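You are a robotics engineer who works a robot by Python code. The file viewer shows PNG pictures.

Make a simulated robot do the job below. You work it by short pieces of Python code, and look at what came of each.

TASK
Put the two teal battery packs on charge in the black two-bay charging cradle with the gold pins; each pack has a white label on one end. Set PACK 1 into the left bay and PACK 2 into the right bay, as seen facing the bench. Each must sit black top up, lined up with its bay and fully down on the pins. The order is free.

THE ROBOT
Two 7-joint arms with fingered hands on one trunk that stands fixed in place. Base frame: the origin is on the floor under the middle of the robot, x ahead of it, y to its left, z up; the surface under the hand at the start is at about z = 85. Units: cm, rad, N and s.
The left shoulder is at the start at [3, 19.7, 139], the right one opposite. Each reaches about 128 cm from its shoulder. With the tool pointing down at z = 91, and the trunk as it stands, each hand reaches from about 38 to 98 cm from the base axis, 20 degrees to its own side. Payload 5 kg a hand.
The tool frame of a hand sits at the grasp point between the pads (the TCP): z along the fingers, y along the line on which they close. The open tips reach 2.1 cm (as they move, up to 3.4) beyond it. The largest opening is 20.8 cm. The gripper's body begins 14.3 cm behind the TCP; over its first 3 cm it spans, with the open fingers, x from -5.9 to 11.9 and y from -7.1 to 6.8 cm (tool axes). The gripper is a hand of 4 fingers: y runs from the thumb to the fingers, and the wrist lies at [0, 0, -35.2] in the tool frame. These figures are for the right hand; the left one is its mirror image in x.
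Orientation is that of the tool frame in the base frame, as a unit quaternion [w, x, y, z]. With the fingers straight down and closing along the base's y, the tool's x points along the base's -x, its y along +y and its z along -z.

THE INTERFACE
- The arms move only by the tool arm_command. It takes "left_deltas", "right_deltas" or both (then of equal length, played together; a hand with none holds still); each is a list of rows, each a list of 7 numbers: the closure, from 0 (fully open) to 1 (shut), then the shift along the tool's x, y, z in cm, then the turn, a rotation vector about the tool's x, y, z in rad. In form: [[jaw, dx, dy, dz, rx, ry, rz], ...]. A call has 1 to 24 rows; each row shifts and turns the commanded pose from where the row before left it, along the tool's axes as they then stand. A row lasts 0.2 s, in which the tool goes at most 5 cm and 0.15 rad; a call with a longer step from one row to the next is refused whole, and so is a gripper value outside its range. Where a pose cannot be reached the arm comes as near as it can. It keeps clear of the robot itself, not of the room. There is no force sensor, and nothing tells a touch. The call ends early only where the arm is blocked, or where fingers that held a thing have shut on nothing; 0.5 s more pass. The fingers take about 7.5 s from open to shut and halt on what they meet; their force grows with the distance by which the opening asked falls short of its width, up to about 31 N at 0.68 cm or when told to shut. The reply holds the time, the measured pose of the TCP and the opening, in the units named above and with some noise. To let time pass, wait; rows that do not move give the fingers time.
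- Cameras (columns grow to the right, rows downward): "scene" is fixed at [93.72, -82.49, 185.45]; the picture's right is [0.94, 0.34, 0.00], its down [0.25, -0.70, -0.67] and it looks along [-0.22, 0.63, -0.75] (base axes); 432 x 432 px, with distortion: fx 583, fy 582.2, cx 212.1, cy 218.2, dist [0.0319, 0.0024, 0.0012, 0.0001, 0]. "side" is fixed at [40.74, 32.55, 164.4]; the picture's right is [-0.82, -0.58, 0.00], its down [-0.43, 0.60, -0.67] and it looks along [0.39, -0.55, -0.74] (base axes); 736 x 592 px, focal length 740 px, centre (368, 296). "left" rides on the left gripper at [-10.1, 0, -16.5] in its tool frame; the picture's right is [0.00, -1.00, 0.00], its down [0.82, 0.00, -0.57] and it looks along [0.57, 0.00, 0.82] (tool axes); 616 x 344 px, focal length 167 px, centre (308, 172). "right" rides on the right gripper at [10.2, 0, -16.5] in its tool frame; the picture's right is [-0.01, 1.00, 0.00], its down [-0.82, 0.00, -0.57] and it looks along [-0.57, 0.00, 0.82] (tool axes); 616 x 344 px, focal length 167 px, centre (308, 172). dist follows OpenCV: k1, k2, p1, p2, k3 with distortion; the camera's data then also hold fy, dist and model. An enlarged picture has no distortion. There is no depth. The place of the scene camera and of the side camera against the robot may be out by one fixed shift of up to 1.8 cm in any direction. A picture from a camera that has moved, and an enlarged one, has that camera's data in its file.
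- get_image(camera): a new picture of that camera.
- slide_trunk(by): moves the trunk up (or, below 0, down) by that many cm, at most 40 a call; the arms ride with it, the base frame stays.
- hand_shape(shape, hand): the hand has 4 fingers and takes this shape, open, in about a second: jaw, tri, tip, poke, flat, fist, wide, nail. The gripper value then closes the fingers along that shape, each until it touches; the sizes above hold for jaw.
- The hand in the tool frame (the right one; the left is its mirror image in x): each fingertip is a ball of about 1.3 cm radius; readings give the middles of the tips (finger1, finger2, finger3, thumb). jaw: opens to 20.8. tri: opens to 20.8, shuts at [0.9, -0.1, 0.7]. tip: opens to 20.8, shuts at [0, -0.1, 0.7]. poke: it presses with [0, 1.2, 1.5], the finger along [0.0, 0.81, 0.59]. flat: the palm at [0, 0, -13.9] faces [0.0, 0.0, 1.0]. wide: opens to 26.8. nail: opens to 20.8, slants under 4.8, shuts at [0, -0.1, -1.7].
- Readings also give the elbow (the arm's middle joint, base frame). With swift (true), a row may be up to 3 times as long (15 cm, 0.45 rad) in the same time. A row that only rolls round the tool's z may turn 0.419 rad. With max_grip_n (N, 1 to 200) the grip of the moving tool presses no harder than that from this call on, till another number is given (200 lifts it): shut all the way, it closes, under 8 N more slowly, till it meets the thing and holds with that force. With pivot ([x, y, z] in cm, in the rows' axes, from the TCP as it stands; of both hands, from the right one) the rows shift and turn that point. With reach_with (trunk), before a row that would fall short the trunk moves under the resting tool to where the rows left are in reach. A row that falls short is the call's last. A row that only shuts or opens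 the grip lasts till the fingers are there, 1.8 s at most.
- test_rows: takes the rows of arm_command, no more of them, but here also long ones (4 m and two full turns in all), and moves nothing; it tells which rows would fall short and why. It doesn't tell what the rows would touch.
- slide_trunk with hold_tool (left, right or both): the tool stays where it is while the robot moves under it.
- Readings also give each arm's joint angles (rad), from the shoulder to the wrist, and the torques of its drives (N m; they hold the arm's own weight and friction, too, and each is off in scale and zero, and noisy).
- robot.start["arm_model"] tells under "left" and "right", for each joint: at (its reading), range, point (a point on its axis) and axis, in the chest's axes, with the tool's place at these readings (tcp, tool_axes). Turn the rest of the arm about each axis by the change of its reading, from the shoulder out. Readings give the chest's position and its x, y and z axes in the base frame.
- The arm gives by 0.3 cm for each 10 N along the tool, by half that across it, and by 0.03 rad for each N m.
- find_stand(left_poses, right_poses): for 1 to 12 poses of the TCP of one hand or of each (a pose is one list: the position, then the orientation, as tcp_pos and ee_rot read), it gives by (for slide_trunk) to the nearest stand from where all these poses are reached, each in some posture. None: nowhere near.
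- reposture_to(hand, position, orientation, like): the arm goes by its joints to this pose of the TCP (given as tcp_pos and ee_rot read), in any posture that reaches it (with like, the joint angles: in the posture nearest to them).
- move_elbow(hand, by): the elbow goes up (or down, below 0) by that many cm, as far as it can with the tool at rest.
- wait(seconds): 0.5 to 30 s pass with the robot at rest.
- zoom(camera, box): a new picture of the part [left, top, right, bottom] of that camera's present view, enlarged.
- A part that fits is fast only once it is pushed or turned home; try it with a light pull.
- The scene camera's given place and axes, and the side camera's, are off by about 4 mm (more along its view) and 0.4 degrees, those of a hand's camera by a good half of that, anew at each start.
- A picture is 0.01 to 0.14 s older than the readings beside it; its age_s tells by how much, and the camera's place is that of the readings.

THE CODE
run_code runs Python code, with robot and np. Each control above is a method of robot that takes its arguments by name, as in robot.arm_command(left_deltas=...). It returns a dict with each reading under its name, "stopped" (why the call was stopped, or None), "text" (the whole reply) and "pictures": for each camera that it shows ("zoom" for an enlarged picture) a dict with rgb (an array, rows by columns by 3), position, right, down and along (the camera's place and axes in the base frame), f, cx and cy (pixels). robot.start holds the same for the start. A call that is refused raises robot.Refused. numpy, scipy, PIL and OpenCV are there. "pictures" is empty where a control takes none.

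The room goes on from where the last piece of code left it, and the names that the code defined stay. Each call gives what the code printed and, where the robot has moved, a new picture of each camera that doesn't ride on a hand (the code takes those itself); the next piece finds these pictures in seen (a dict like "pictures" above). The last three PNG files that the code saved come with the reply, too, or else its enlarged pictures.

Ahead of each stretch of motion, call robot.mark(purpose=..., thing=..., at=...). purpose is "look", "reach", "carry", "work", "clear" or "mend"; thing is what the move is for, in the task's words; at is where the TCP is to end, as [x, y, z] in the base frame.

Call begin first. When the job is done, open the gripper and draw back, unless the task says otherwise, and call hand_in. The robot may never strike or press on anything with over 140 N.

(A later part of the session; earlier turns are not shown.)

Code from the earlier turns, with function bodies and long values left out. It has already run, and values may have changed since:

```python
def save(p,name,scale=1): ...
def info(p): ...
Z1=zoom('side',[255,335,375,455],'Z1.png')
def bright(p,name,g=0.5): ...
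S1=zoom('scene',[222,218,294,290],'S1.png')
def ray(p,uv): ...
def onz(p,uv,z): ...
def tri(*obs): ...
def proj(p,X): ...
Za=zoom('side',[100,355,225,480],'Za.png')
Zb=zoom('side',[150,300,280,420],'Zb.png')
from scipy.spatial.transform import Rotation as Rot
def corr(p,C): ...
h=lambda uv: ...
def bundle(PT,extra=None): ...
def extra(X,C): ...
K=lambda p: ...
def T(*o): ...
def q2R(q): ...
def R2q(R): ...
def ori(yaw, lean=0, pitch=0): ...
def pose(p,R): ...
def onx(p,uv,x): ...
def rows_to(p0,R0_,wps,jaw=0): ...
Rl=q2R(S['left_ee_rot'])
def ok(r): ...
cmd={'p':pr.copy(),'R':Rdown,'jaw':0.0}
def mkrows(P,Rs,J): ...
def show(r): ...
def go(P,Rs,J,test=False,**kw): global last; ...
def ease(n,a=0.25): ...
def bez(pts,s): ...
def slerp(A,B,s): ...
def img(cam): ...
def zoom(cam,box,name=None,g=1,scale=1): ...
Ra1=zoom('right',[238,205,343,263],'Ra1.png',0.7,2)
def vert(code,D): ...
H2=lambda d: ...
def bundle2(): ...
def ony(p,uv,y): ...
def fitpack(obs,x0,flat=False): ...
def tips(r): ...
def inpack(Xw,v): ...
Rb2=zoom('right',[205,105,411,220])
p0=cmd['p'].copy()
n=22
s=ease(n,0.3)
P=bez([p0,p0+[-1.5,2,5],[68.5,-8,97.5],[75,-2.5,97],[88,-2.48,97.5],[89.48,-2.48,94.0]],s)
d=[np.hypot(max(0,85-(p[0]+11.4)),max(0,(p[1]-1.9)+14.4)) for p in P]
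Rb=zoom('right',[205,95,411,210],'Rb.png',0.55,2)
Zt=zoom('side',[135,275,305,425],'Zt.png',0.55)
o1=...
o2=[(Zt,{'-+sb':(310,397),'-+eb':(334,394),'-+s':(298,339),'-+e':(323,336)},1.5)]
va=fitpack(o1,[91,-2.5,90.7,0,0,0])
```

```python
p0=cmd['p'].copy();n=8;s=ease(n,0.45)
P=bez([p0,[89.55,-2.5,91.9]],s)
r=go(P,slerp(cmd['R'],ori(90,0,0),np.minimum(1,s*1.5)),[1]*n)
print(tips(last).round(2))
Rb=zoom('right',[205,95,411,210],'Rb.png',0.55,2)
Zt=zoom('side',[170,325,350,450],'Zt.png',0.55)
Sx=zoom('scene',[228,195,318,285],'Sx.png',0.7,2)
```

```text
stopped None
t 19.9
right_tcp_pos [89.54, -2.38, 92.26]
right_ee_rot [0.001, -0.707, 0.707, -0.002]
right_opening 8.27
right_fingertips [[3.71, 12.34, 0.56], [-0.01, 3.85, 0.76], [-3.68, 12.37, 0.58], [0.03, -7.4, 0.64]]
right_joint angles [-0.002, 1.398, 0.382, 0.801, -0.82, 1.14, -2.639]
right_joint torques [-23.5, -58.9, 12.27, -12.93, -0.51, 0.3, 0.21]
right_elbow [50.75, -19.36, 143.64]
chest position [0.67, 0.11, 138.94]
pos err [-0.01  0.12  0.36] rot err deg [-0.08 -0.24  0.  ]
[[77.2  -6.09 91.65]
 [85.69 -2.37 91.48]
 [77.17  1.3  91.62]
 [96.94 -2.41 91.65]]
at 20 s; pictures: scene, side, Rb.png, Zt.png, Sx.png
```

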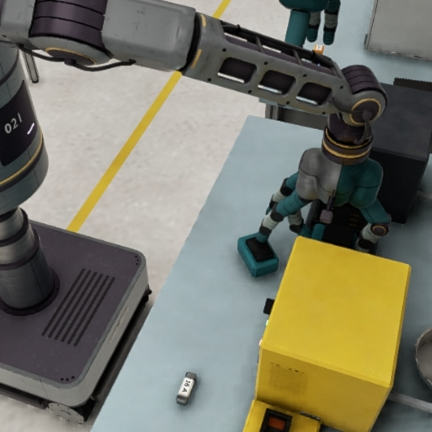

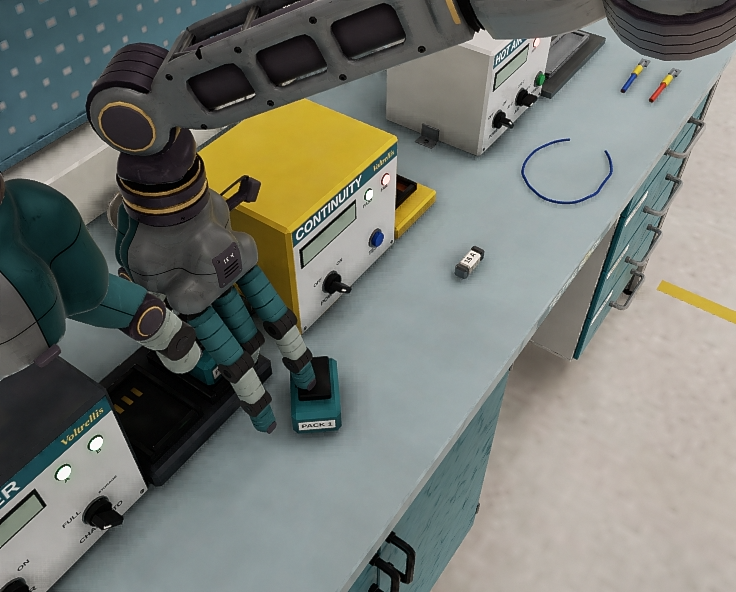

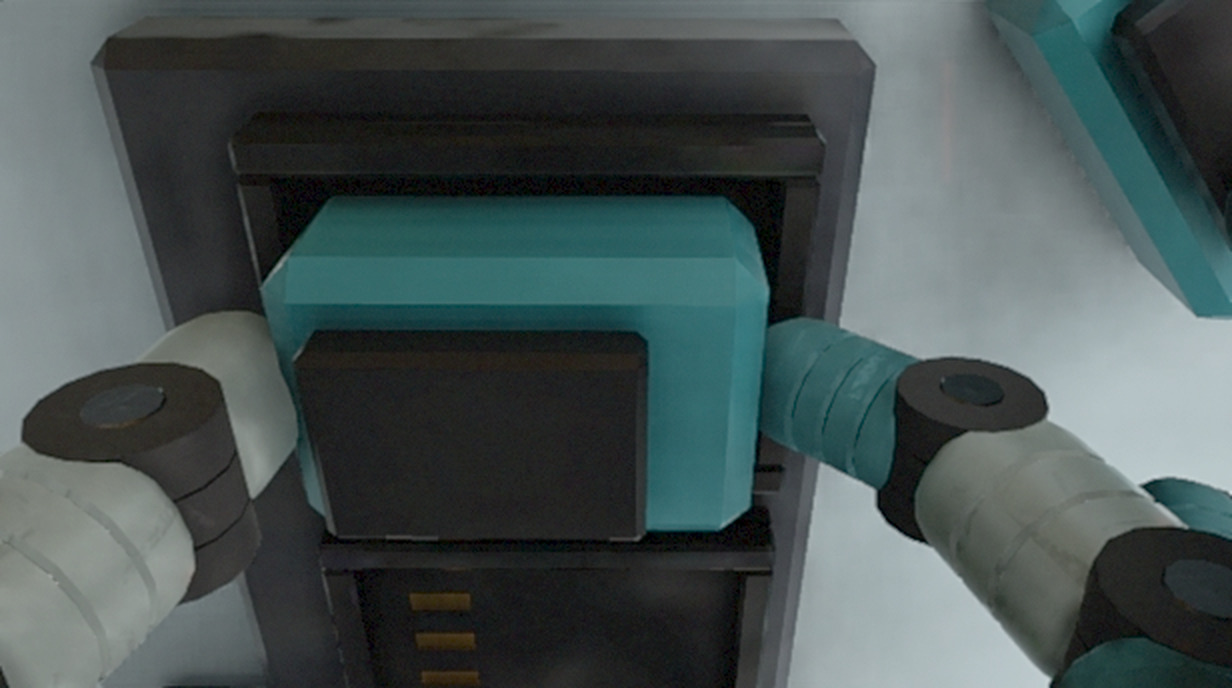

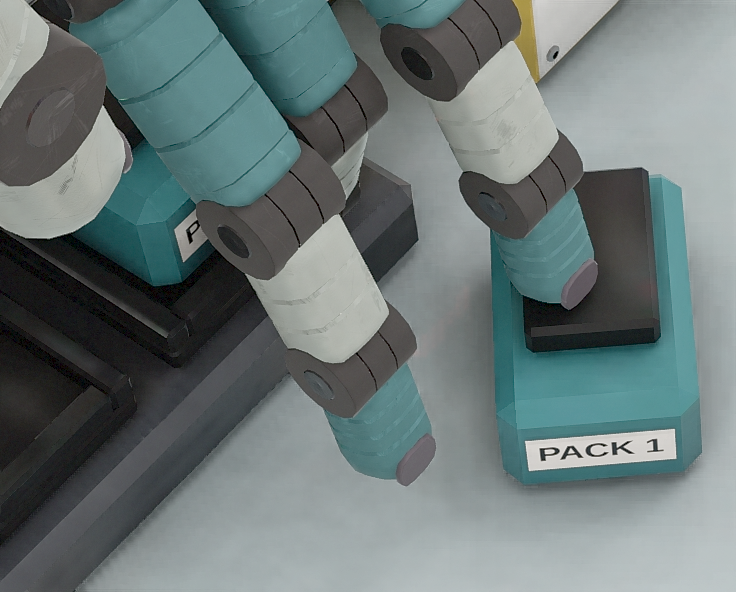

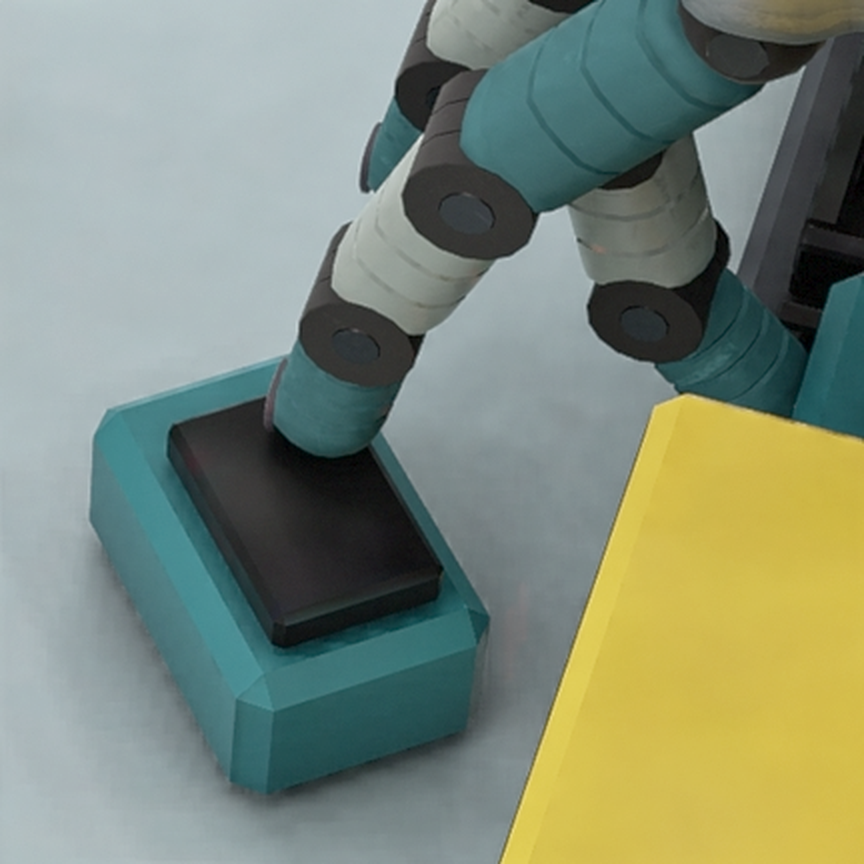

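```python
o1=[(Rb,H2({'+-sb':(331,197),'--sb':(725,198),'--eb':(752,226),'+-s':(287,257),'--s':(735,259),'+-e':(262,288),'--e':(768,290),'+-t':(286,304),'--t':(736,306),'-+t':(722,529),'-+e':(750,510),'++e':(309,504)}),1)]
va=fitpack(o1,[91,-2.5,88.7,0,0,0])
print('tri',T((Rb,h((271,180))),(Zb,(255,104))),T((Rb,h((786,181))),(Zb,(533,272))),T((Rb,h((743,574))),(Za,(507,258))))
for uv,zz in [((410,593),(233,153)),((471,593),(275,182)),((471,610),(257,198)),((415,633),(189,192)),((475,649),(214,237))]:
    print(T((Rb,h(uv)),(Za,zz)))
o2=[(Zt,{'-+sb':(156,286),'-+eb':(178,283),'-+s':(141,226),'-+e':(166,224),'-+t':(146,203)},1.5)]
vb=fitpack(o1+o2,va)
```

```text
fit [91.03 -2.4  88.64  0.31  1.48  0.45] rms 0.46
tri (array([96.02, -5.82, 89.38]), [0.01, 0.01]) (array([86.05, -5.81, 89.48]), [0.04, 0.04]) (array([86.14,  4.26, 89.44]), [0.03, 0.03])
(array([94.83,  5.71, 88.57]), [0.03, 0.03])
(array([93.22,  5.72, 88.58]), [0.05, 0.05])
(array([93.26,  6.33, 88.56]), [0.04, 0.04])
(array([94.87,  7.21, 88.53]), [0.03, 0.03])
(array([93.27,  7.81, 88.56]), [0.03, 0.03])
fit [91.04 -2.41 88.63  0.11  1.24  0.36] rms 0.97
at 20 s; pictures: none, as the robot has not moved
```

```python
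robot.mark(purpose='clear',thing='PACK 2',at=[89.0,-2.5,97.5])
r=go([cmd['p'].copy()],[cmd['R']],[0.34])
Rb=zoom('right',[205,95,411,210],'Rb.png',0.55,2)
```

```text
stopped None
t 21.8
right_tcp_pos [89.38, -2.37, 92.08]
right_ee_rot [0.002, 0.708, -0.706, 0.002]
right_opening 14.55
right_fingertips [[3.65, 16.5, -1.98], [0.01, 8.18, 0.9], [-3.72, 16.48, -2.08], [0.02, -9.33, 0.63]]
right_joint angles [-0.003, 1.403, 0.382, 0.794, -0.82, 1.143, -2.642]
right_joint torques [-23.69, -56.36, 11.93, -12.17, -0.35, 0.38, 0.25]
right_elbow [50.92, -19.39, 143.27]
chest position [0.67, 0.11, 138.94]
pos err [-0.17  0.13  0.18] rot err deg [-0.32  0.    0.16]
at 22 s; pictures: scene, side, Rb.png
```

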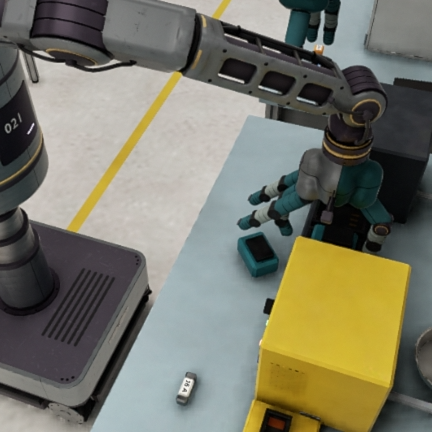

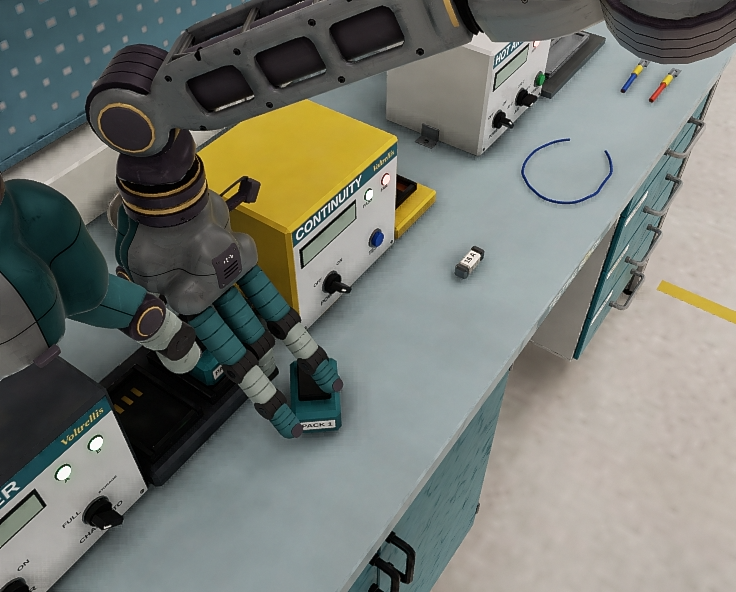

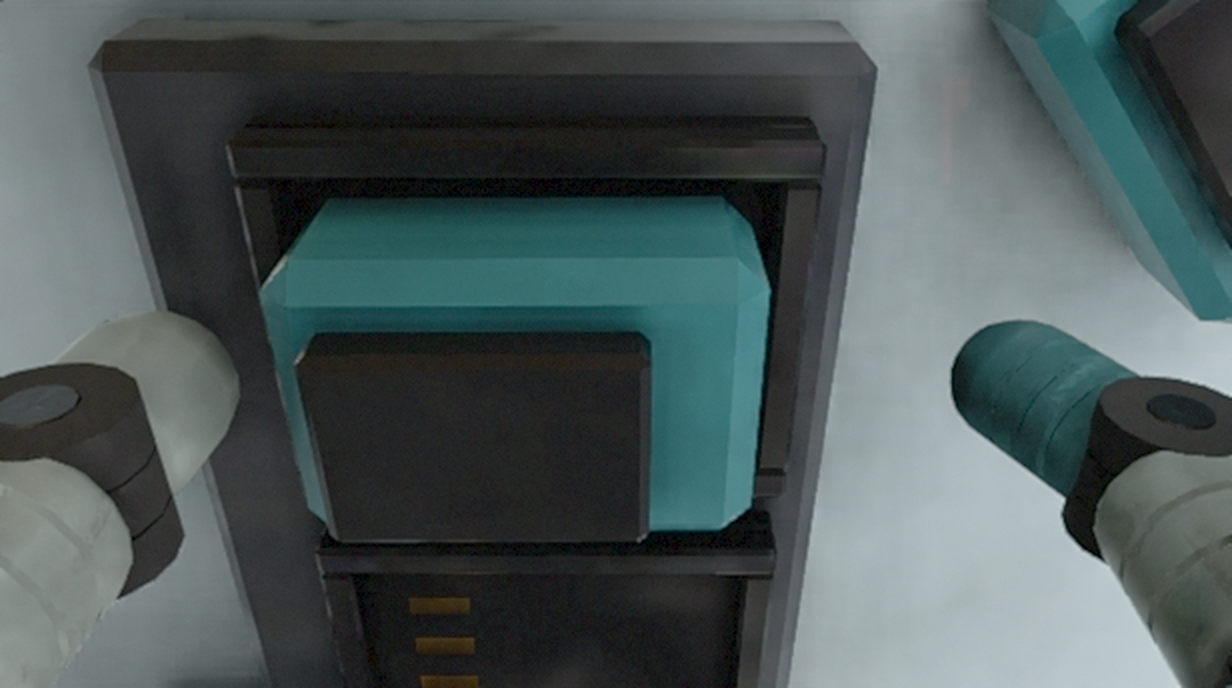

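```python
print(robot.test_rows(right_deltas=[[0.34,0,0,0,0,0,0]])['text'])
def chain(pts,r):
    out=[]
    for a,b in zip(pts[:-1],pts[1:]):
        for t in np.linspace(0,1,6): out.append(list(np.array(a[:3])*(1-t)+np.array(b[:3])*t)+[a[3]*(1-t)+b[3]*t])
    return out
def handmodel(th=-7.8,fi=7.6,hold=False):
    M={}
    M['thumb']=chain([(0,-4.5,-14.5,2.2),(0,-9.7,-7.65,2.3),(0,th-0.7,-2.4,1.9),(0,th,0.64,1.45)],0)
    M['finger']=chain([(0,4.9,-14,1.9),(0,8.7,-7.6,1.9),(0,fi+1.4,-2.5,1.8),(0,fi,0.8,1.3)],0)
    for sx in (1,-1):
        x=3.7*sx
        M['spare%+d'%sx]=chain([(x,4.9,-14,2.3),(x,9.4,-8,1.9),(x,11.5,-3.2,1.8),(x,12.35,0.57,1.3)] if hold else [(x,4.9,-14,2.3),(x,10.2,-9,1.9),(x,13.1,-5.5,1.8),(x,16.5,-2,1.3)],0)
    M['palm']=[(x,y,z,3) for x in(-3.3,3.3) for y in(-4.4,4) for z in(-16,-20,-26)]
    M['cam']=[(10.6,0,-17,2.8)]
    return {k:np.array(v,float) for k,v in M.items()}
def boxd(Xw,c,hs,yaw=0):
    q=np.abs(Rot.from_euler('z',-yaw,degrees=True).apply(Xw-np.array(c)))-hs
    return np.linalg.norm(np.maximum(q,0),axis=1)+np.minimum(q.max(1),0)
OBS={'yellow':([95,-26.3,94.6],[10,11.9,10],0),'charger':([95.1,25,94.6],[10,11.95,10],0),'table':([90,0,79.7],[60,100,5],0),'cradle':([91.5,2.4,86.2],[7.6,10.7,1.5],0),'walls':([91.05,2.45,88.4],[5.7,9.1,1.0],0),
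 'knob':([83.5,-21.3,90.3],[1.5,1.8,1.8],0),'p2':([91.05,-2.4,91.1],[4.5,3,2.7],0),'p1':([76.7,-7.3,87.3],[4.5,3,2.7],-49.1),'lthumb':([75.2,12,119],[2,3.5,6],0)}
def clear(P,Rs,M,skip=()):
    best={}
    for i,(p,R) in enumerate(zip(P,Rs)):
        for k,m in M.items():
            W=R.apply(m[:,:3])+p
            for o,(c,hs,yaw) in OBS.items():
                if o in skip: continue
                d=(boxd(W,c,np.array(hs),yaw)-m[:,3]).min()
                if d<best.get(o,(99,))[0]: best[o]=(round(d,2),k,i)
    print(best)
ax=np.array([np.cos(np.radians(-49.1)),np.sin(np.radians(-49.1)),0])
RG1=ori(40.9,16,0)
G1=np.array([76.68,-7.3,84.7+2.95])-1.0*ax-RG1.apply([0,0,0.72])
print(G1)
clear([G1],[RG1],handmodel());clear([G1],[RG1],handmodel(-6.8,4.7,True))
p0=cmd['p'].copy();n=20;s=ease(n,0.25)
H1=G1+[0,0,4.5]
P=bez([p0,p0+[0,0,7],p0+[0,0,9],[80,-2.5,98.5],[76,-5.5,98],H1],s)
u=np.clip((s-0.3)/0.66,0,1);u=u*u*(3-2*u)*0.5+u*0.5
Rs=slerp(cmd['R'],RG1,u)
print(P.round(1));clear(P[2:],Rs[2:],handmodel(-8.3,8.1));clear(P[6:],Rs[6:],handmodel(-7.8,7.6))
J=[0.34]*8+[0.40]*12
go(P,Rs,J,test=True)
```

```text
every row is in reach
right fingertips at the last pose, as now bent (base frame): [[73.0, -6.1, 94.1], [81.2, -2.4, 91.2], [73.0, 1.3, 94.1], [98.3, -2.4, 91.5]]
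[75.87525334 -6.67408567 88.34210842]
{'yellow': (np.float64(2.07), 'thumb', 0), 'charger': (np.float64(16.54), 'spare-1', 0), 'table': (np.float64(1.57), 'finger', 0), 'cradle': (np.float64(3.55), 'thumb', 0), 'walls': (np.float64(5.73), 'thumb', 0), 'knob': (np.float64(3.11), 'thumb', 0), 'p2': (np.float64(7.48), 'thumb', 0), 'p1': (np.float64(0.84), 'thumb', 0), 'lthumb': (np.float64(11.51), 'palm', 0)}
{'yellow': (np.float64(2.07), 'thumb', 0), 'charger': (np.float64(15.24), 'spare-1', 0), 'table': (np.float64(0.77), 'spare+1', 0), 'cradle': (np.float64(3.39), 'thumb', 0), 'walls': (np.float64(5.58), 'thumb', 0), 'knob': (np.float64(3.28), 'thumb', 0), 'p2': (np.float64(7.34), 'thumb', 0), 'p1': (np.float64(-0.16), 'thumb', 0), 'lthumb': (np.float64(11.51), 'palm', 0)}
[[89.5 -2.5 92. ]
 [89.5 -2.5 92.4]
 [89.5 -2.5 93.1]
 [89.5 -2.5 94.3]
 [89.4 -2.5 95.7]
 [88.9 -2.5 97.2]
 [87.9 -2.6 98.2]
 [86.5 -2.7 98.8]
 [85.  -2.9 98.9]
 [83.6 -3.2 98.8]
 [82.1 -3.5 98.6]
 [80.7 -3.9 98.2]
 [79.4 -4.3 97.7]
 [78.2 -4.8 97. ]
 [77.1 -5.4 96.1]
 [76.3 -5.9 95. ]
 [76.  -6.3 94. ]
 [75.9 -6.6 93.3]
 [75.9 -6.7 92.9]
 [75.9 -6.7 92.8]]
{'yellow': (np.float64(0.05), 'thumb', 12), 'charger': (np.float64(9.82), 'spare-1', 0), 'table': (np.float64(6.07), 'finger', 17), 'cradle': (np.float64(3.34), 'thumb', 0), 'walls': (np.float64(1.83), 'thumb', 0), 'knob': (np.float64(4.51), 'thumb', 17), 'p2': (np.float64(0.81), 'thumb', 1), 'p1': (np.float64(2.12), 'thumb', 17), 'lthumb': (np.float64(5.46), 'spare-1', 7)}
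{'yellow': (np.float64(0.05), 'thumb', 8), 'charger': (np.float64(11.72), 'spare-1', 0), 'table': (np.float64(6.07), 'finger', 13), 'cradle': (np.float64(5.3), 'thumb', 13), 'walls': (np.float64(6.22), 'thumb', 8), 'knob': (np.float64(4.89), 'thumb', 13), 'p2': (np.float64(2.35), 'thumb', 0), 'p1': (np.float64(1.74), 'thumb', 13), 'lthumb': (np.float64(5.46), 'spare-1', 3)}
every row is in reach
right fingertips at the last pose, as now bent (base frame): [[61.9, 3.1, 93.9], [70.5, -0.2, 92.2], [67.2, 7.8, 96.0], [81.7, -13.2, 92.5]]
at 22 s; pictures: scene, side
```

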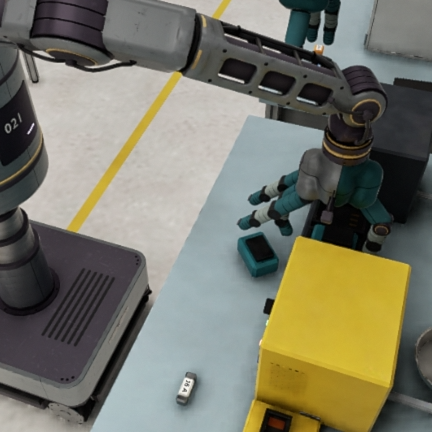

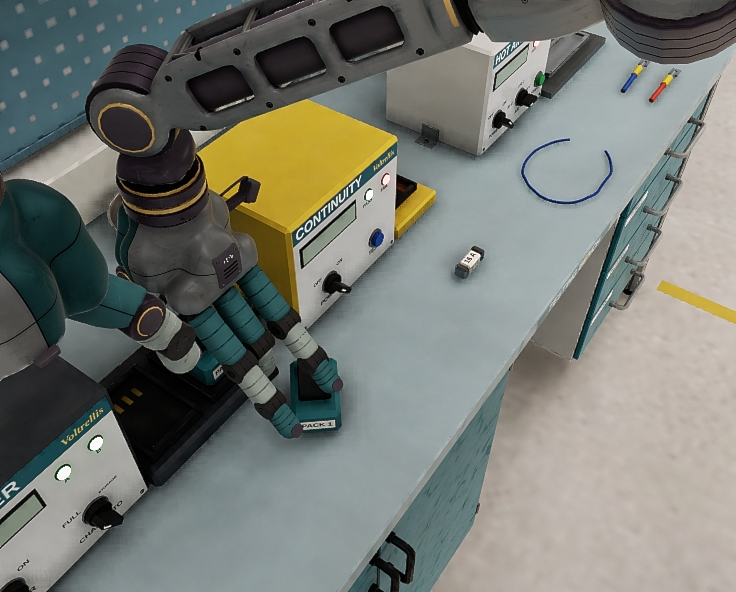

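```python
def clear(P,Rs,M,skip=()):
    best={}
    for i,(p,R) in enumerate(zip(P,Rs)):
        for k,m in M.items():
            W=R.apply(m[:,:3])+p
            for o,(c,hs,yaw) in OBS.items():
                if o in skip: continue
                d=float((boxd(W,c,np.array(hs),yaw)-m[:,3]).min())
                if d<best.get(o,(99,))[0]: best[o]=(round(d,2),k,i)
    print(best);return best
p0=cmd['p'].copy();n=21;s=ease(n,0.25)
P=bez([p0,p0+[0.5,0,7],p0+[0,0,9],[78,-1.2,98.5],[73.3,-3.2,98],H1],s)
u=np.clip((s-0.33)/0.66,0,1);u=u*u*(3-2*u)*0.4+u*0.6
Rs=slerp(cmd['R'],RG1,u)
b=clear(P[2:],Rs[2:],handmodel(-8.5,8.1))
J=[0.34]*8+[0.40]*13
if b['yellow'][0]>1.7:
    robot.mark(purpose='reach',thing='PACK 1',at=G1.round(2).tolist())
    r=go(P,Rs,J)
    c=proj(K(img('right')),[76.7,-7.3,87.5])[0]
    Rb=zoom('right',[205,c[1]-55,411,c[1]+60],'Rb.png',0.65,2)
    Zt=zoom('side',[140,295,290,425],'Zt.png',0.55)
```

```text
{'yellow': (1.72, 'thumb', 18), 'charger': (9.81, 'spare-1', 0), 'table': (6.07, 'finger', 18), 'cradle': (3.29, 'thumb', 0), 'walls': (1.89, 'thumb', 0), 'knob': (4.36, 'thumb', 18), 'p2': (1.12, 'thumb', 0), 'p1': (2.27, 'thumb', 17), 'lthumb': (4.68, 'spare-1', 8)}
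stopped None
t 26.7
right_tcp_pos [75.73, -6.62, 93.1]
right_ee_rot [0.131, -0.347, 0.928, 0.049]
right_opening 12.52
right_fingertips [[3.67, 16.45, -1.98], [-0.05, 7.51, 0.87], [-3.76, 16.37, -1.89], [0.03, -7.82, 0.52]]
right_joint angles [0.056, 0.949, 0.119, 1.737, -0.834, 0.347, -1.546]
right_joint torques [-19.42, -45.71, 13.32, -9.71, -0.25, -1.12, 0.39]
right_elbow [44.21, -29.65, 161.28]
chest position [0.46, 0.15, 138.82]
pos err [-0.15  0.05  0.26] rot err deg [ 0.05 -0.05  0.1 ]
at 27 s; pictures: scene, side, Rb.png, Zt.png
```

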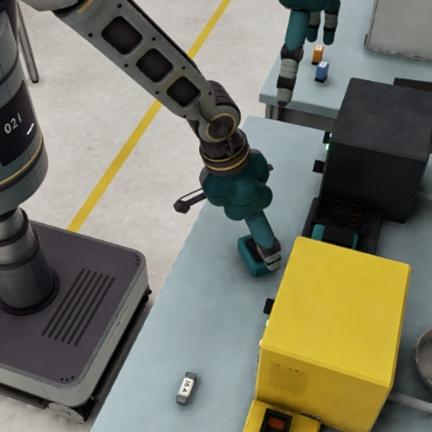

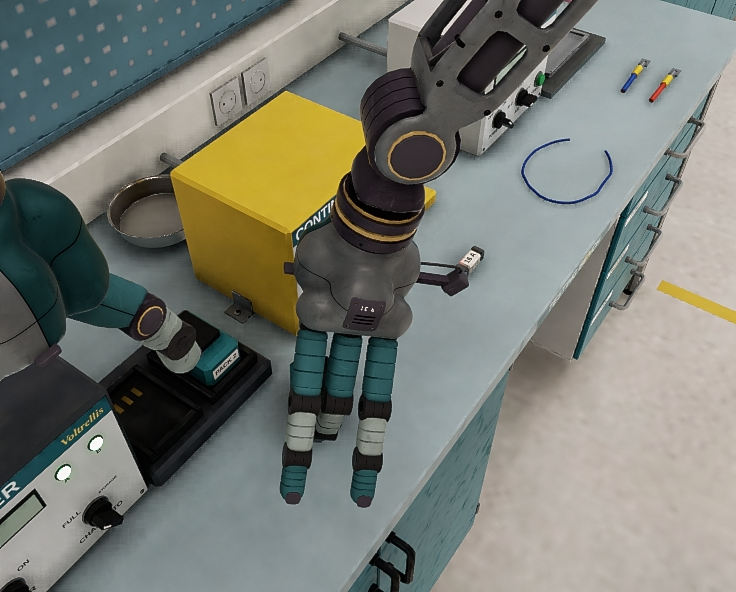

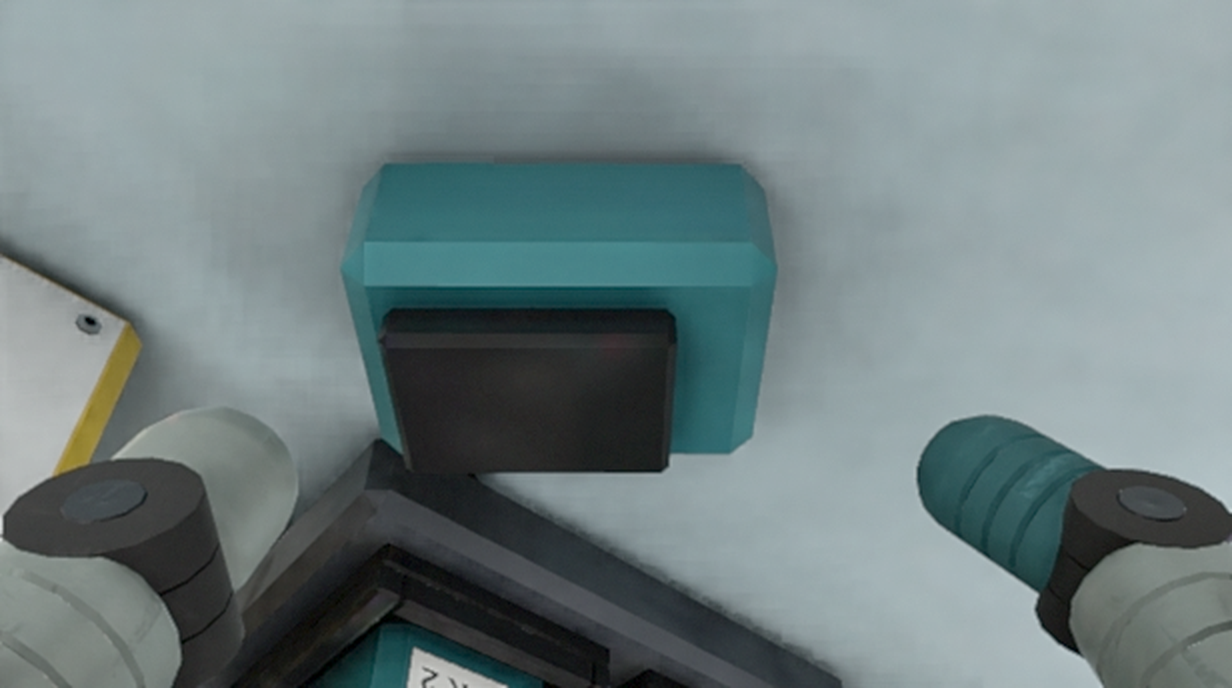

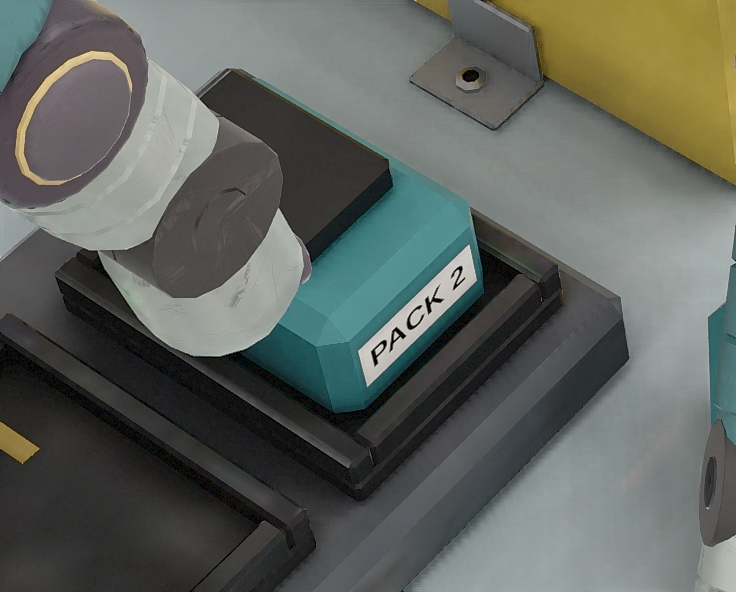

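```python
o1=[(Rb,H2({'+-sb':(385,164),'--sb':(741,165),'--eb':(765,190),'+-eb':(364,188),'+-s':(364,241),'--s':(752,243),'+-e':(341,267),'--e':(777,268),'+-t':(364,286),'--t':(752,287),'-+t':(733,453),'-+e':(753,436),'++e':(381,434)}),1)]
v=fitpack(o1,[76.7,-7.3,84.7,0,0,-49],True)
print(inpack(tips(last),v))
tp=inpack(tips(last),v)
if np.hypot(v[0]-76.68,v[1]+7.3)<0.35 and abs(v[5]+49.1)<1.5 and abs(tp[[1,3],1].mean())<0.25:
    dz=2.95-tp[[1,3],2].mean();print(dz)
    lat=np.array([-ax[1],ax[0],0])*(-tp[[1,3],1].mean()*0.6)
    p0=cmd['p'].copy();n=7;s=ease(n,0.45)
    r=go(bez([p0,p0+lat+[0,0,dz]],s),[cmd['R']]*n,[0.40]*n)
    print(inpack(tips(last),v))
    Rb=zoom('right',[205,105,411,220],'Rb.png',0.65,2)
```

```text
fit [ 76.77  -7.2   84.76  -0.     0.   -49.42] rms 0.54
[[-17.53  -4.61   9.23]
 [ -8.63  -0.18   7.52]
 [-17.51   2.55  11.2 ]
 [  6.7   -0.24   7.83]]
-4.725
stopped None
t 28.5
right_tcp_pos [75.71, -6.53, 88.33]
right_ee_rot [0.131, -0.347, 0.927, 0.048]
right_opening 12.52
right_fingertips [[3.67, 16.45, -1.98], [-0.05, 7.51, 0.87], [-3.76, 16.37, -1.89], [0.03, -7.82, 0.52]]
right_joint angles [0.042, 1.028, 0.07, 1.703, -0.86, 0.286, -1.518]
right_joint torques [-19.41, -47.88, 11.34, -9.09, -0.41, -1.21, 0.23]
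right_elbow [46.05, -28.41, 158.41]
chest position [0.46, 0.15, 138.82]
pos err [-0.26  0.06  0.21] rot err deg [-0.05 -0.11  0.13]
[[-17.61  -4.57   4.43]
 [ -8.71  -0.14   2.73]
 [-17.59   2.59   6.39]
 [  6.62  -0.19   3.08]]
at 28 s; pictures: scene, side, Rb.png
```

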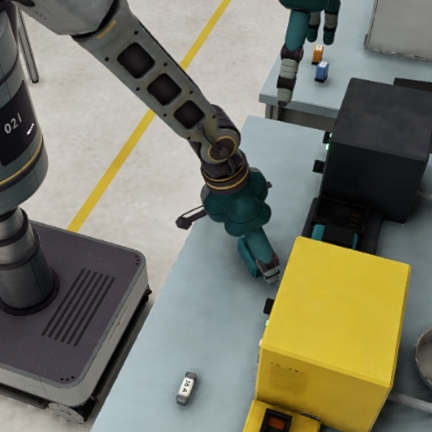

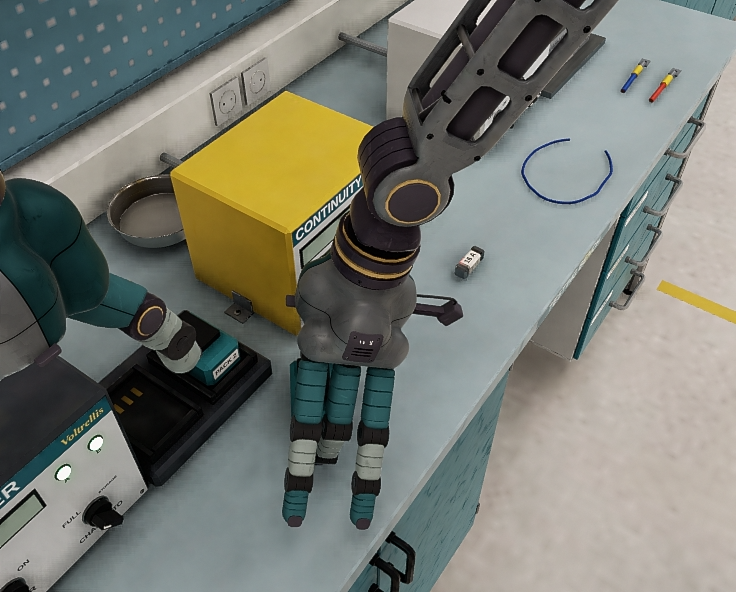

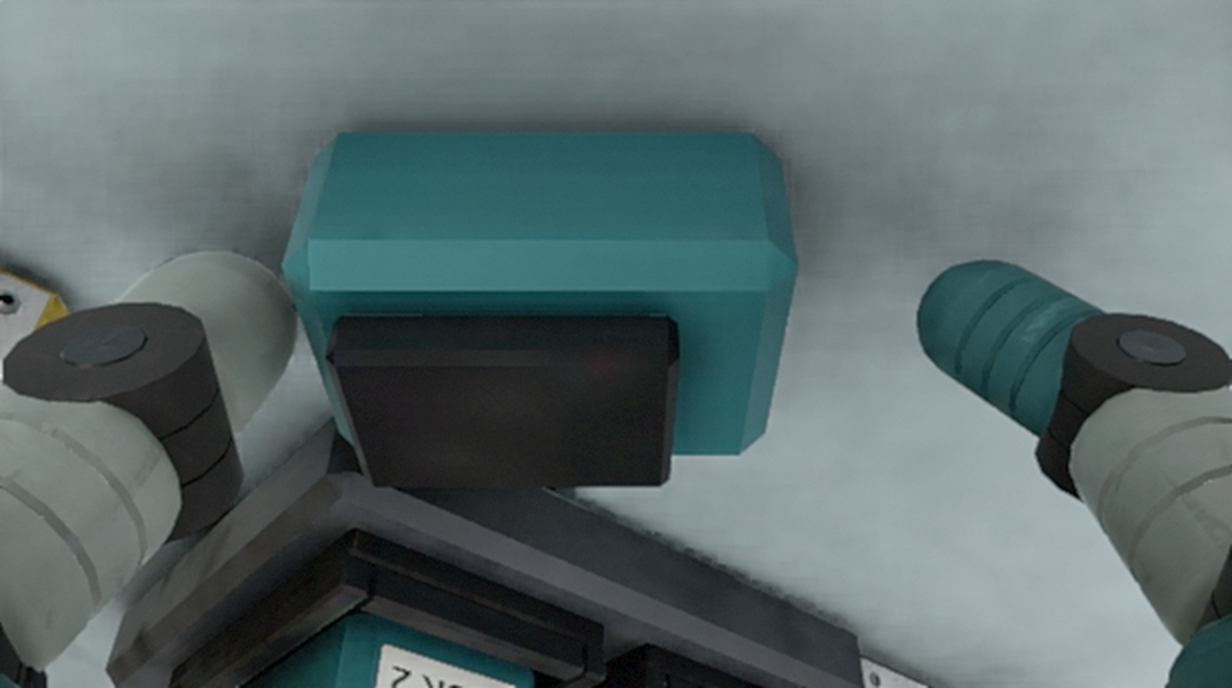

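```python
r=go([cmd['p'].copy()]*4,[cmd['R']]*4,[1]*4,max_grip_n=20)
print(inpack(tips(last),v))
Rb=zoom('right',[205,105,411,220],'Rb.png',0.65,2)
```

```text
stopped None
t 32.1
right_tcp_pos [75.75, -6.56, 88.3]
right_ee_rot [0.131, -0.347, 0.927, 0.048]
right_opening 8.3
right_fingertips [[3.66, 12.63, 0.48], [-0.02, 4.33, 0.8], [-3.64, 12.71, 0.46], [-0.05, -6.83, 0.66]]
right_joint angles [0.044, 1.03, 0.072, 1.702, -0.86, 0.288, -1.522]
right_joint torques [-19.73, -47.77, 11.8, -9.0, -0.28, -1.25, 0.19]
right_elbow [46.43, -28.38, 158.34]
chest position [0.48, 0.14, 138.81]
pos err [-0.22  0.03  0.18] rot err deg [-0.05 -0.11  0.13]
[[-13.75  -3.84   2.04]
 [ -5.48  -0.15   2.77]
 [-13.89   3.17   4.08]
 [  5.68  -0.08   2.93]]
at 32 s; pictures: scene, side, Rb.png
```

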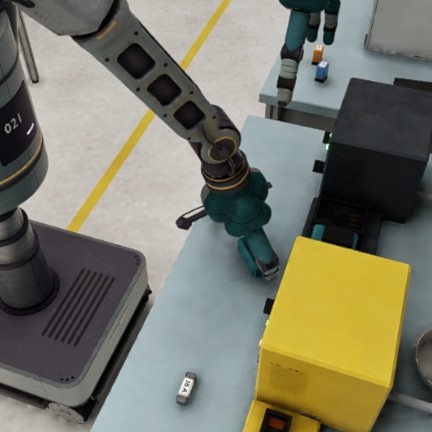

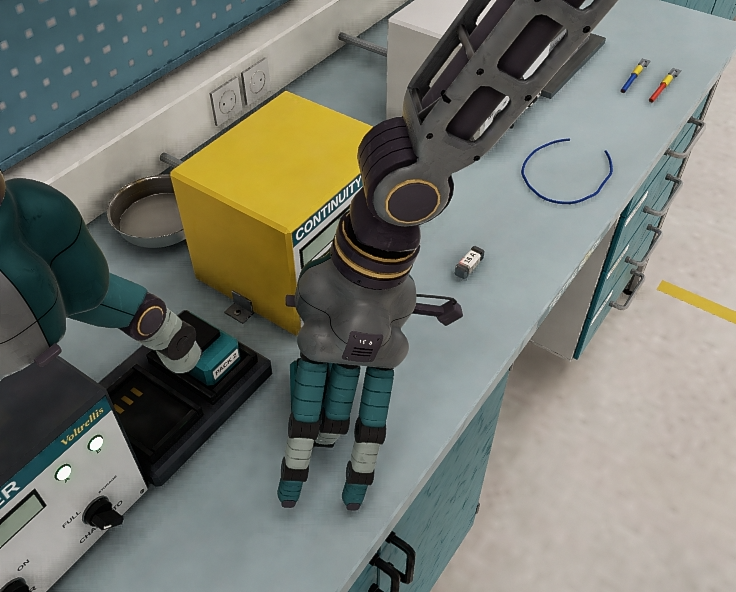

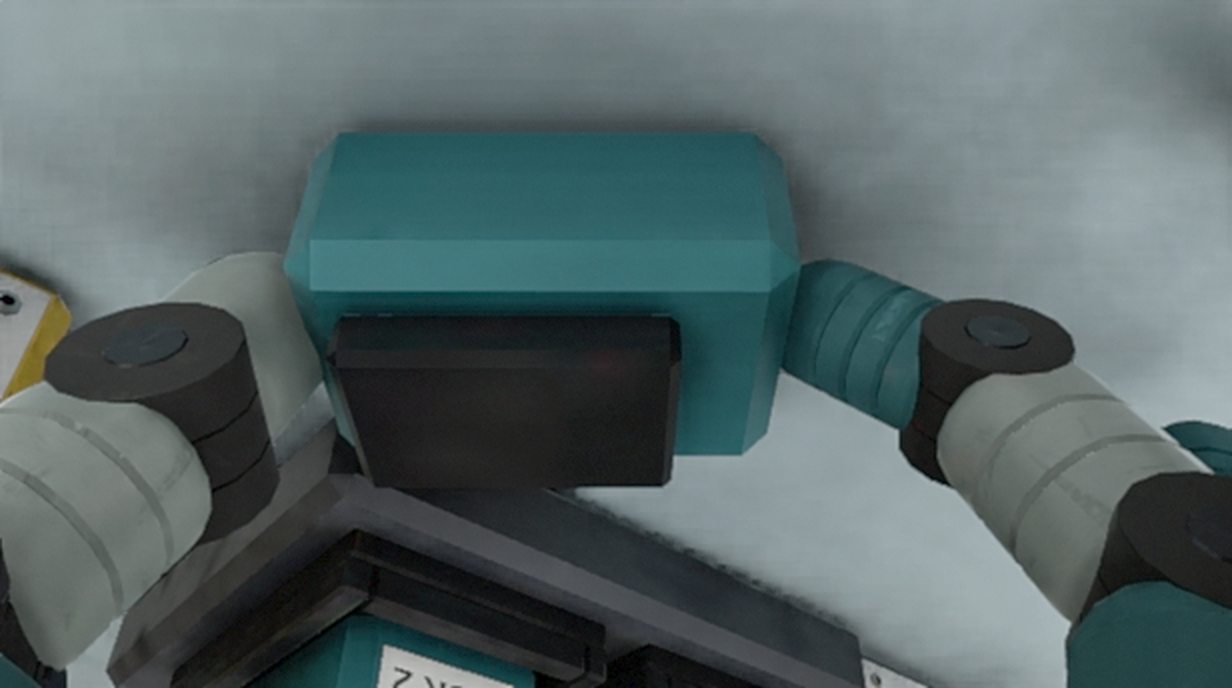

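```python
o1=[(Rb,H2({'+-sb':(340,132),'--sb':(754,133),'--eb':(782,159),'+-eb':(317,158),'+-s':(310,239),'--s':(771,240),'+-e':(284,265),'--e':(799,266),'+-t':(310,290),'--t':(771,292),'-+t':(742,454),'-+e':(767,433),'++e':(337,432)}),1)]
v=fitpack(o1,[76.7,-7.3,84.7,0,0,-49],True)
off=Rot.from_euler('z',-v[5],degrees=True).apply(v[:3]-(cmd['p']+[-0.2,0.04,0]));print(off)
RB=Rot.from_euler('z',-v[5]-0.2,degrees=True)*cmd['R']
HB=np.array([91.06,7.5,90.6])-off-[-0.15,0.05,0];print(HB)
M=handmodel(-6.83,4.33,True)
pk=Rot.from_euler('z',v[5],degrees=True).apply([(x,y,z) for x in np.linspace(-4.5,4.5,7) for y in np.linspace(-3,3,5) for z in (0,4.2)])+v[:3]
M['pack']=np.c_[cmd['R'].inv().apply(pk-cmd['p']),np.zeros(len(pk))]
p0=cmd['p'].copy();n=24;s=ease(n,0.28)
P=bez([p0,p0+[-0.5,0.5,7],[74,-2,99],[82,5,101],[88,7.4,100],HB+[0,0,4],HB],s)
u=np.clip((s-0.13)/0.67,0,1);u=u*u*(3-2*u)*0.6+u*0.4
Rs=slerp(cmd['R'],RB,u)
print(P.round(1));b=clear(P,Rs,M,('p1','table'))
clear([HB-[0,0,2.2]],[RB],M,('p1',));clear([HB-[0,0,2.2]],[RB],handmodel(),('p1',))
go(P,Rs,[1]*n,test=True)
```

```text
fit [ 76.7   -7.28  84.73   0.    -0.   -49.37] rms 0.53
[ 1.1566631   0.23644869 -3.39100293]
[90.0533369   7.21355131 93.99100293]
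[[76.  -6.6 88.2]
 [75.9 -6.6 88.5]
 [75.9 -6.5 89. ]
 [75.8 -6.3 90. ]
 [75.7 -6.  91.2]
 [75.7 -5.4 92.7]
 [75.8 -4.6 94.1]
 [76.2 -3.5 95.5]
 [76.8 -2.3 96.6]
 [77.7 -1.1 97.4]
 [78.7  0.1 98.1]
 [79.8  1.3 98.7]
 [81.1  2.4 99. ]
 [82.4  3.5 99.2]
 [83.8  4.5 99.3]
 [85.3  5.4 99.1]
 [86.7  6.2 98.8]
 [88.2  6.8 98.1]
 [89.3  7.1 97. ]
 [89.8  7.2 95.8]
 [90.   7.2 94.9]
 [90.   7.2 94.3]
 [90.1  7.2 94.1]
 [90.1  7.2 94. ]]
{'yellow': (1.8, 'thumb', 7), 'charger': (2.71, 'pack', 20), 'cradle': (2.04, 'pack', 0), 'walls': (1.2, 'pack', 23), 'knob': (3.26, 'thumb', 0), 'p2': (1.81, 'pack', 11), 'lthumb': (1.12, 'spare-1', 15)}
{'yellow': (3.97, 'cam', 0), 'charger': (2.71, 'pack', 0), 'table': (3.7, 'pack', 0), 'cradle': (0.7, 'pack', 0), 'walls': (-1.0, 'pack', 0), 'knob': (15.58, 'cam', 0), 'p2': (3.71, 'pack', 0), 'lthumb': (6.63, 'palm', 0)}
{'yellow': (3.97, 'cam', 0), 'charger': (3.78, 'spare-1', 0), 'table': (5.02, 'finger', 0), 'cradle': (2.03, 'thumb', 0), 'walls': (0.64, 'thumb', 0), 'knob': (15.58, 'cam', 0), 'p2': (4.69, 'thumb', 0), 'lthumb': (6.63, 'palm', 0)}
every row is in reach
right fingertips at the last pose, as now bent (base frame): [[77.2, 3.9, 92.7], [85.6, 7.5, 93.4], [77.2, 11.0, 94.7], [96.8, 7.5, 93.6]]
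at 32 s; pictures: scene, side
```

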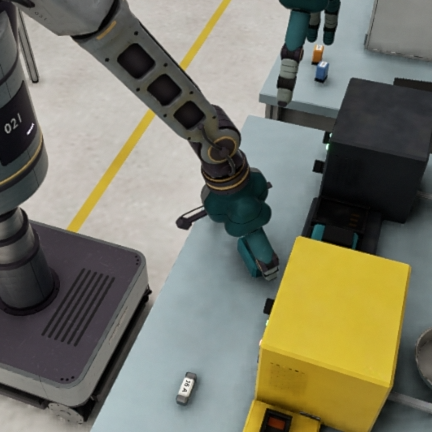

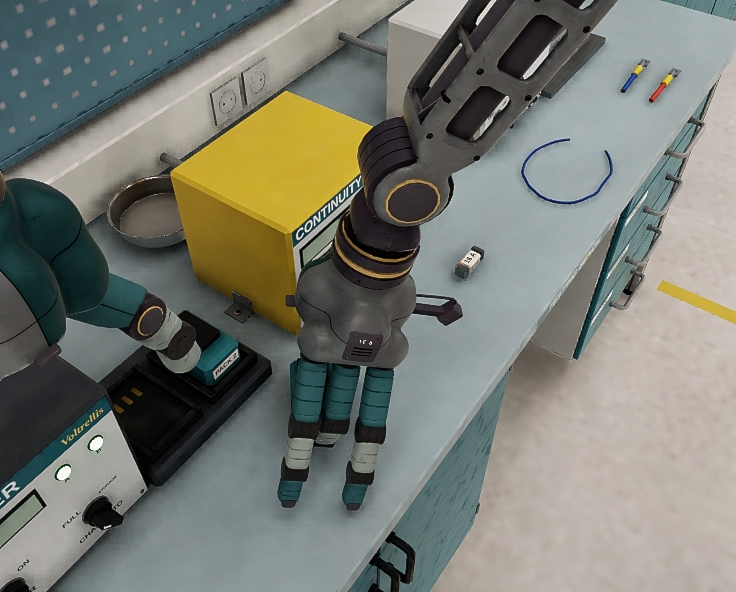

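```python
print(last['left_tcp_pos'])
lt=np.array(chain([(0,-4.5,-14.5,2.4),(0,-9.3,-7.5,2.3),(0,-11.3,-2.5,1.9),(0,-11.95,0.6,1.5)],0));LW=Rl.apply(lt[:,:3])+last['left_tcp_pos']
allm=np.vstack(list(M.values()))
def score(P,Rs):
    W=np.vstack([R.apply(allm[:,:3])+p for p,R in zip(P,Rs)]);rr=np.tile(allm[:,3],len(P))
    d={o:float((boxd(W,OBS[o][0],np.array(OBS[o][1]))-rr).min()) for o in('yellow','charger','p2')}
    d['lt']=float((np.linalg.norm(W[:,None]-LW[None],axis=2)-rr[:,None]-lt[None,:,3]).min());return d
res_=[]
for c3 in ([82,5,101],[83,3,101.5],[84,2,102],[85,3,102]):
  for c4 in ([88,7.4,100],[89.5,6,99.5],[90,5.5,100]):
    for u0,u1 in((0.13,0.67),(0.1,0.55)):
        P=bez([p0,p0+[-0.5,0.5,7],[73.7,-2,99.5],c3,c4,HB+[0,0,4],HB],s)
        u=np.clip((s-u0)/u1,0,1);u=u*u*(3-2*u)*0.6+u*0.4;Rs=slerp(cmd['R'],RB,u)
        d=score(P,Rs);res_.append((min(d['yellow']+0.3,d['p2'],d['charger'],d['lt']-1.2),d,P,Rs))
res_.sort(key=lambda t:-t[0]);_,d,P,Rs=res_[0];print(d)
if res_[0][0]>1.5:
    robot.mark(purpose='carry',thing='PACK 1',at=(HB-[0,0,2.2]).round(2).tolist())
    r=go(P,Rs,[1]*n)
    Rb=zoom('right',[205,95,411,210],'Rb.png',0.55,2)
    Zt=zoom('side',[85,335,235,480],'Zt.png',0.55)
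    Sx=zoom('scene',[295,172,385,262],'Sx.png',0.55,2)
```

```text
[75.14, 22.32, 115.42]
{'yellow': 1.5293103479199597, 'charger': 2.712603950257897, 'p2': 1.9809161869883896, 'lt': 3.0650289424080013}
stopped None
t 37.3
right_tcp_pos [89.96, 7.22, 94.08]
right_ee_rot [-0.097, 0.701, -0.699, -0.099]
right_opening 8.29
right_fingertips [[3.6, 12.42, 0.64], [-0.02, 4.33, 0.8], [-3.74, 12.36, 0.59], [-0.05, -6.83, 0.66]]
right_joint angles [0.059, 1.443, 0.59, 0.761, -0.754, 1.1, -2.719]
right_joint torques [-25.02, -59.6, 17.24, -9.7, 1.27, -0.25, 0.22]
right_elbow [50.89, -21.02, 141.05]
chest position [0.67, 0.06, 138.79]
pos err [-0.09  0.01  0.09] rot err deg [-0.06  0.14  0.11]
at 37 s; pictures: scene, side, Rb.png, Zt.png, Sx.png
```

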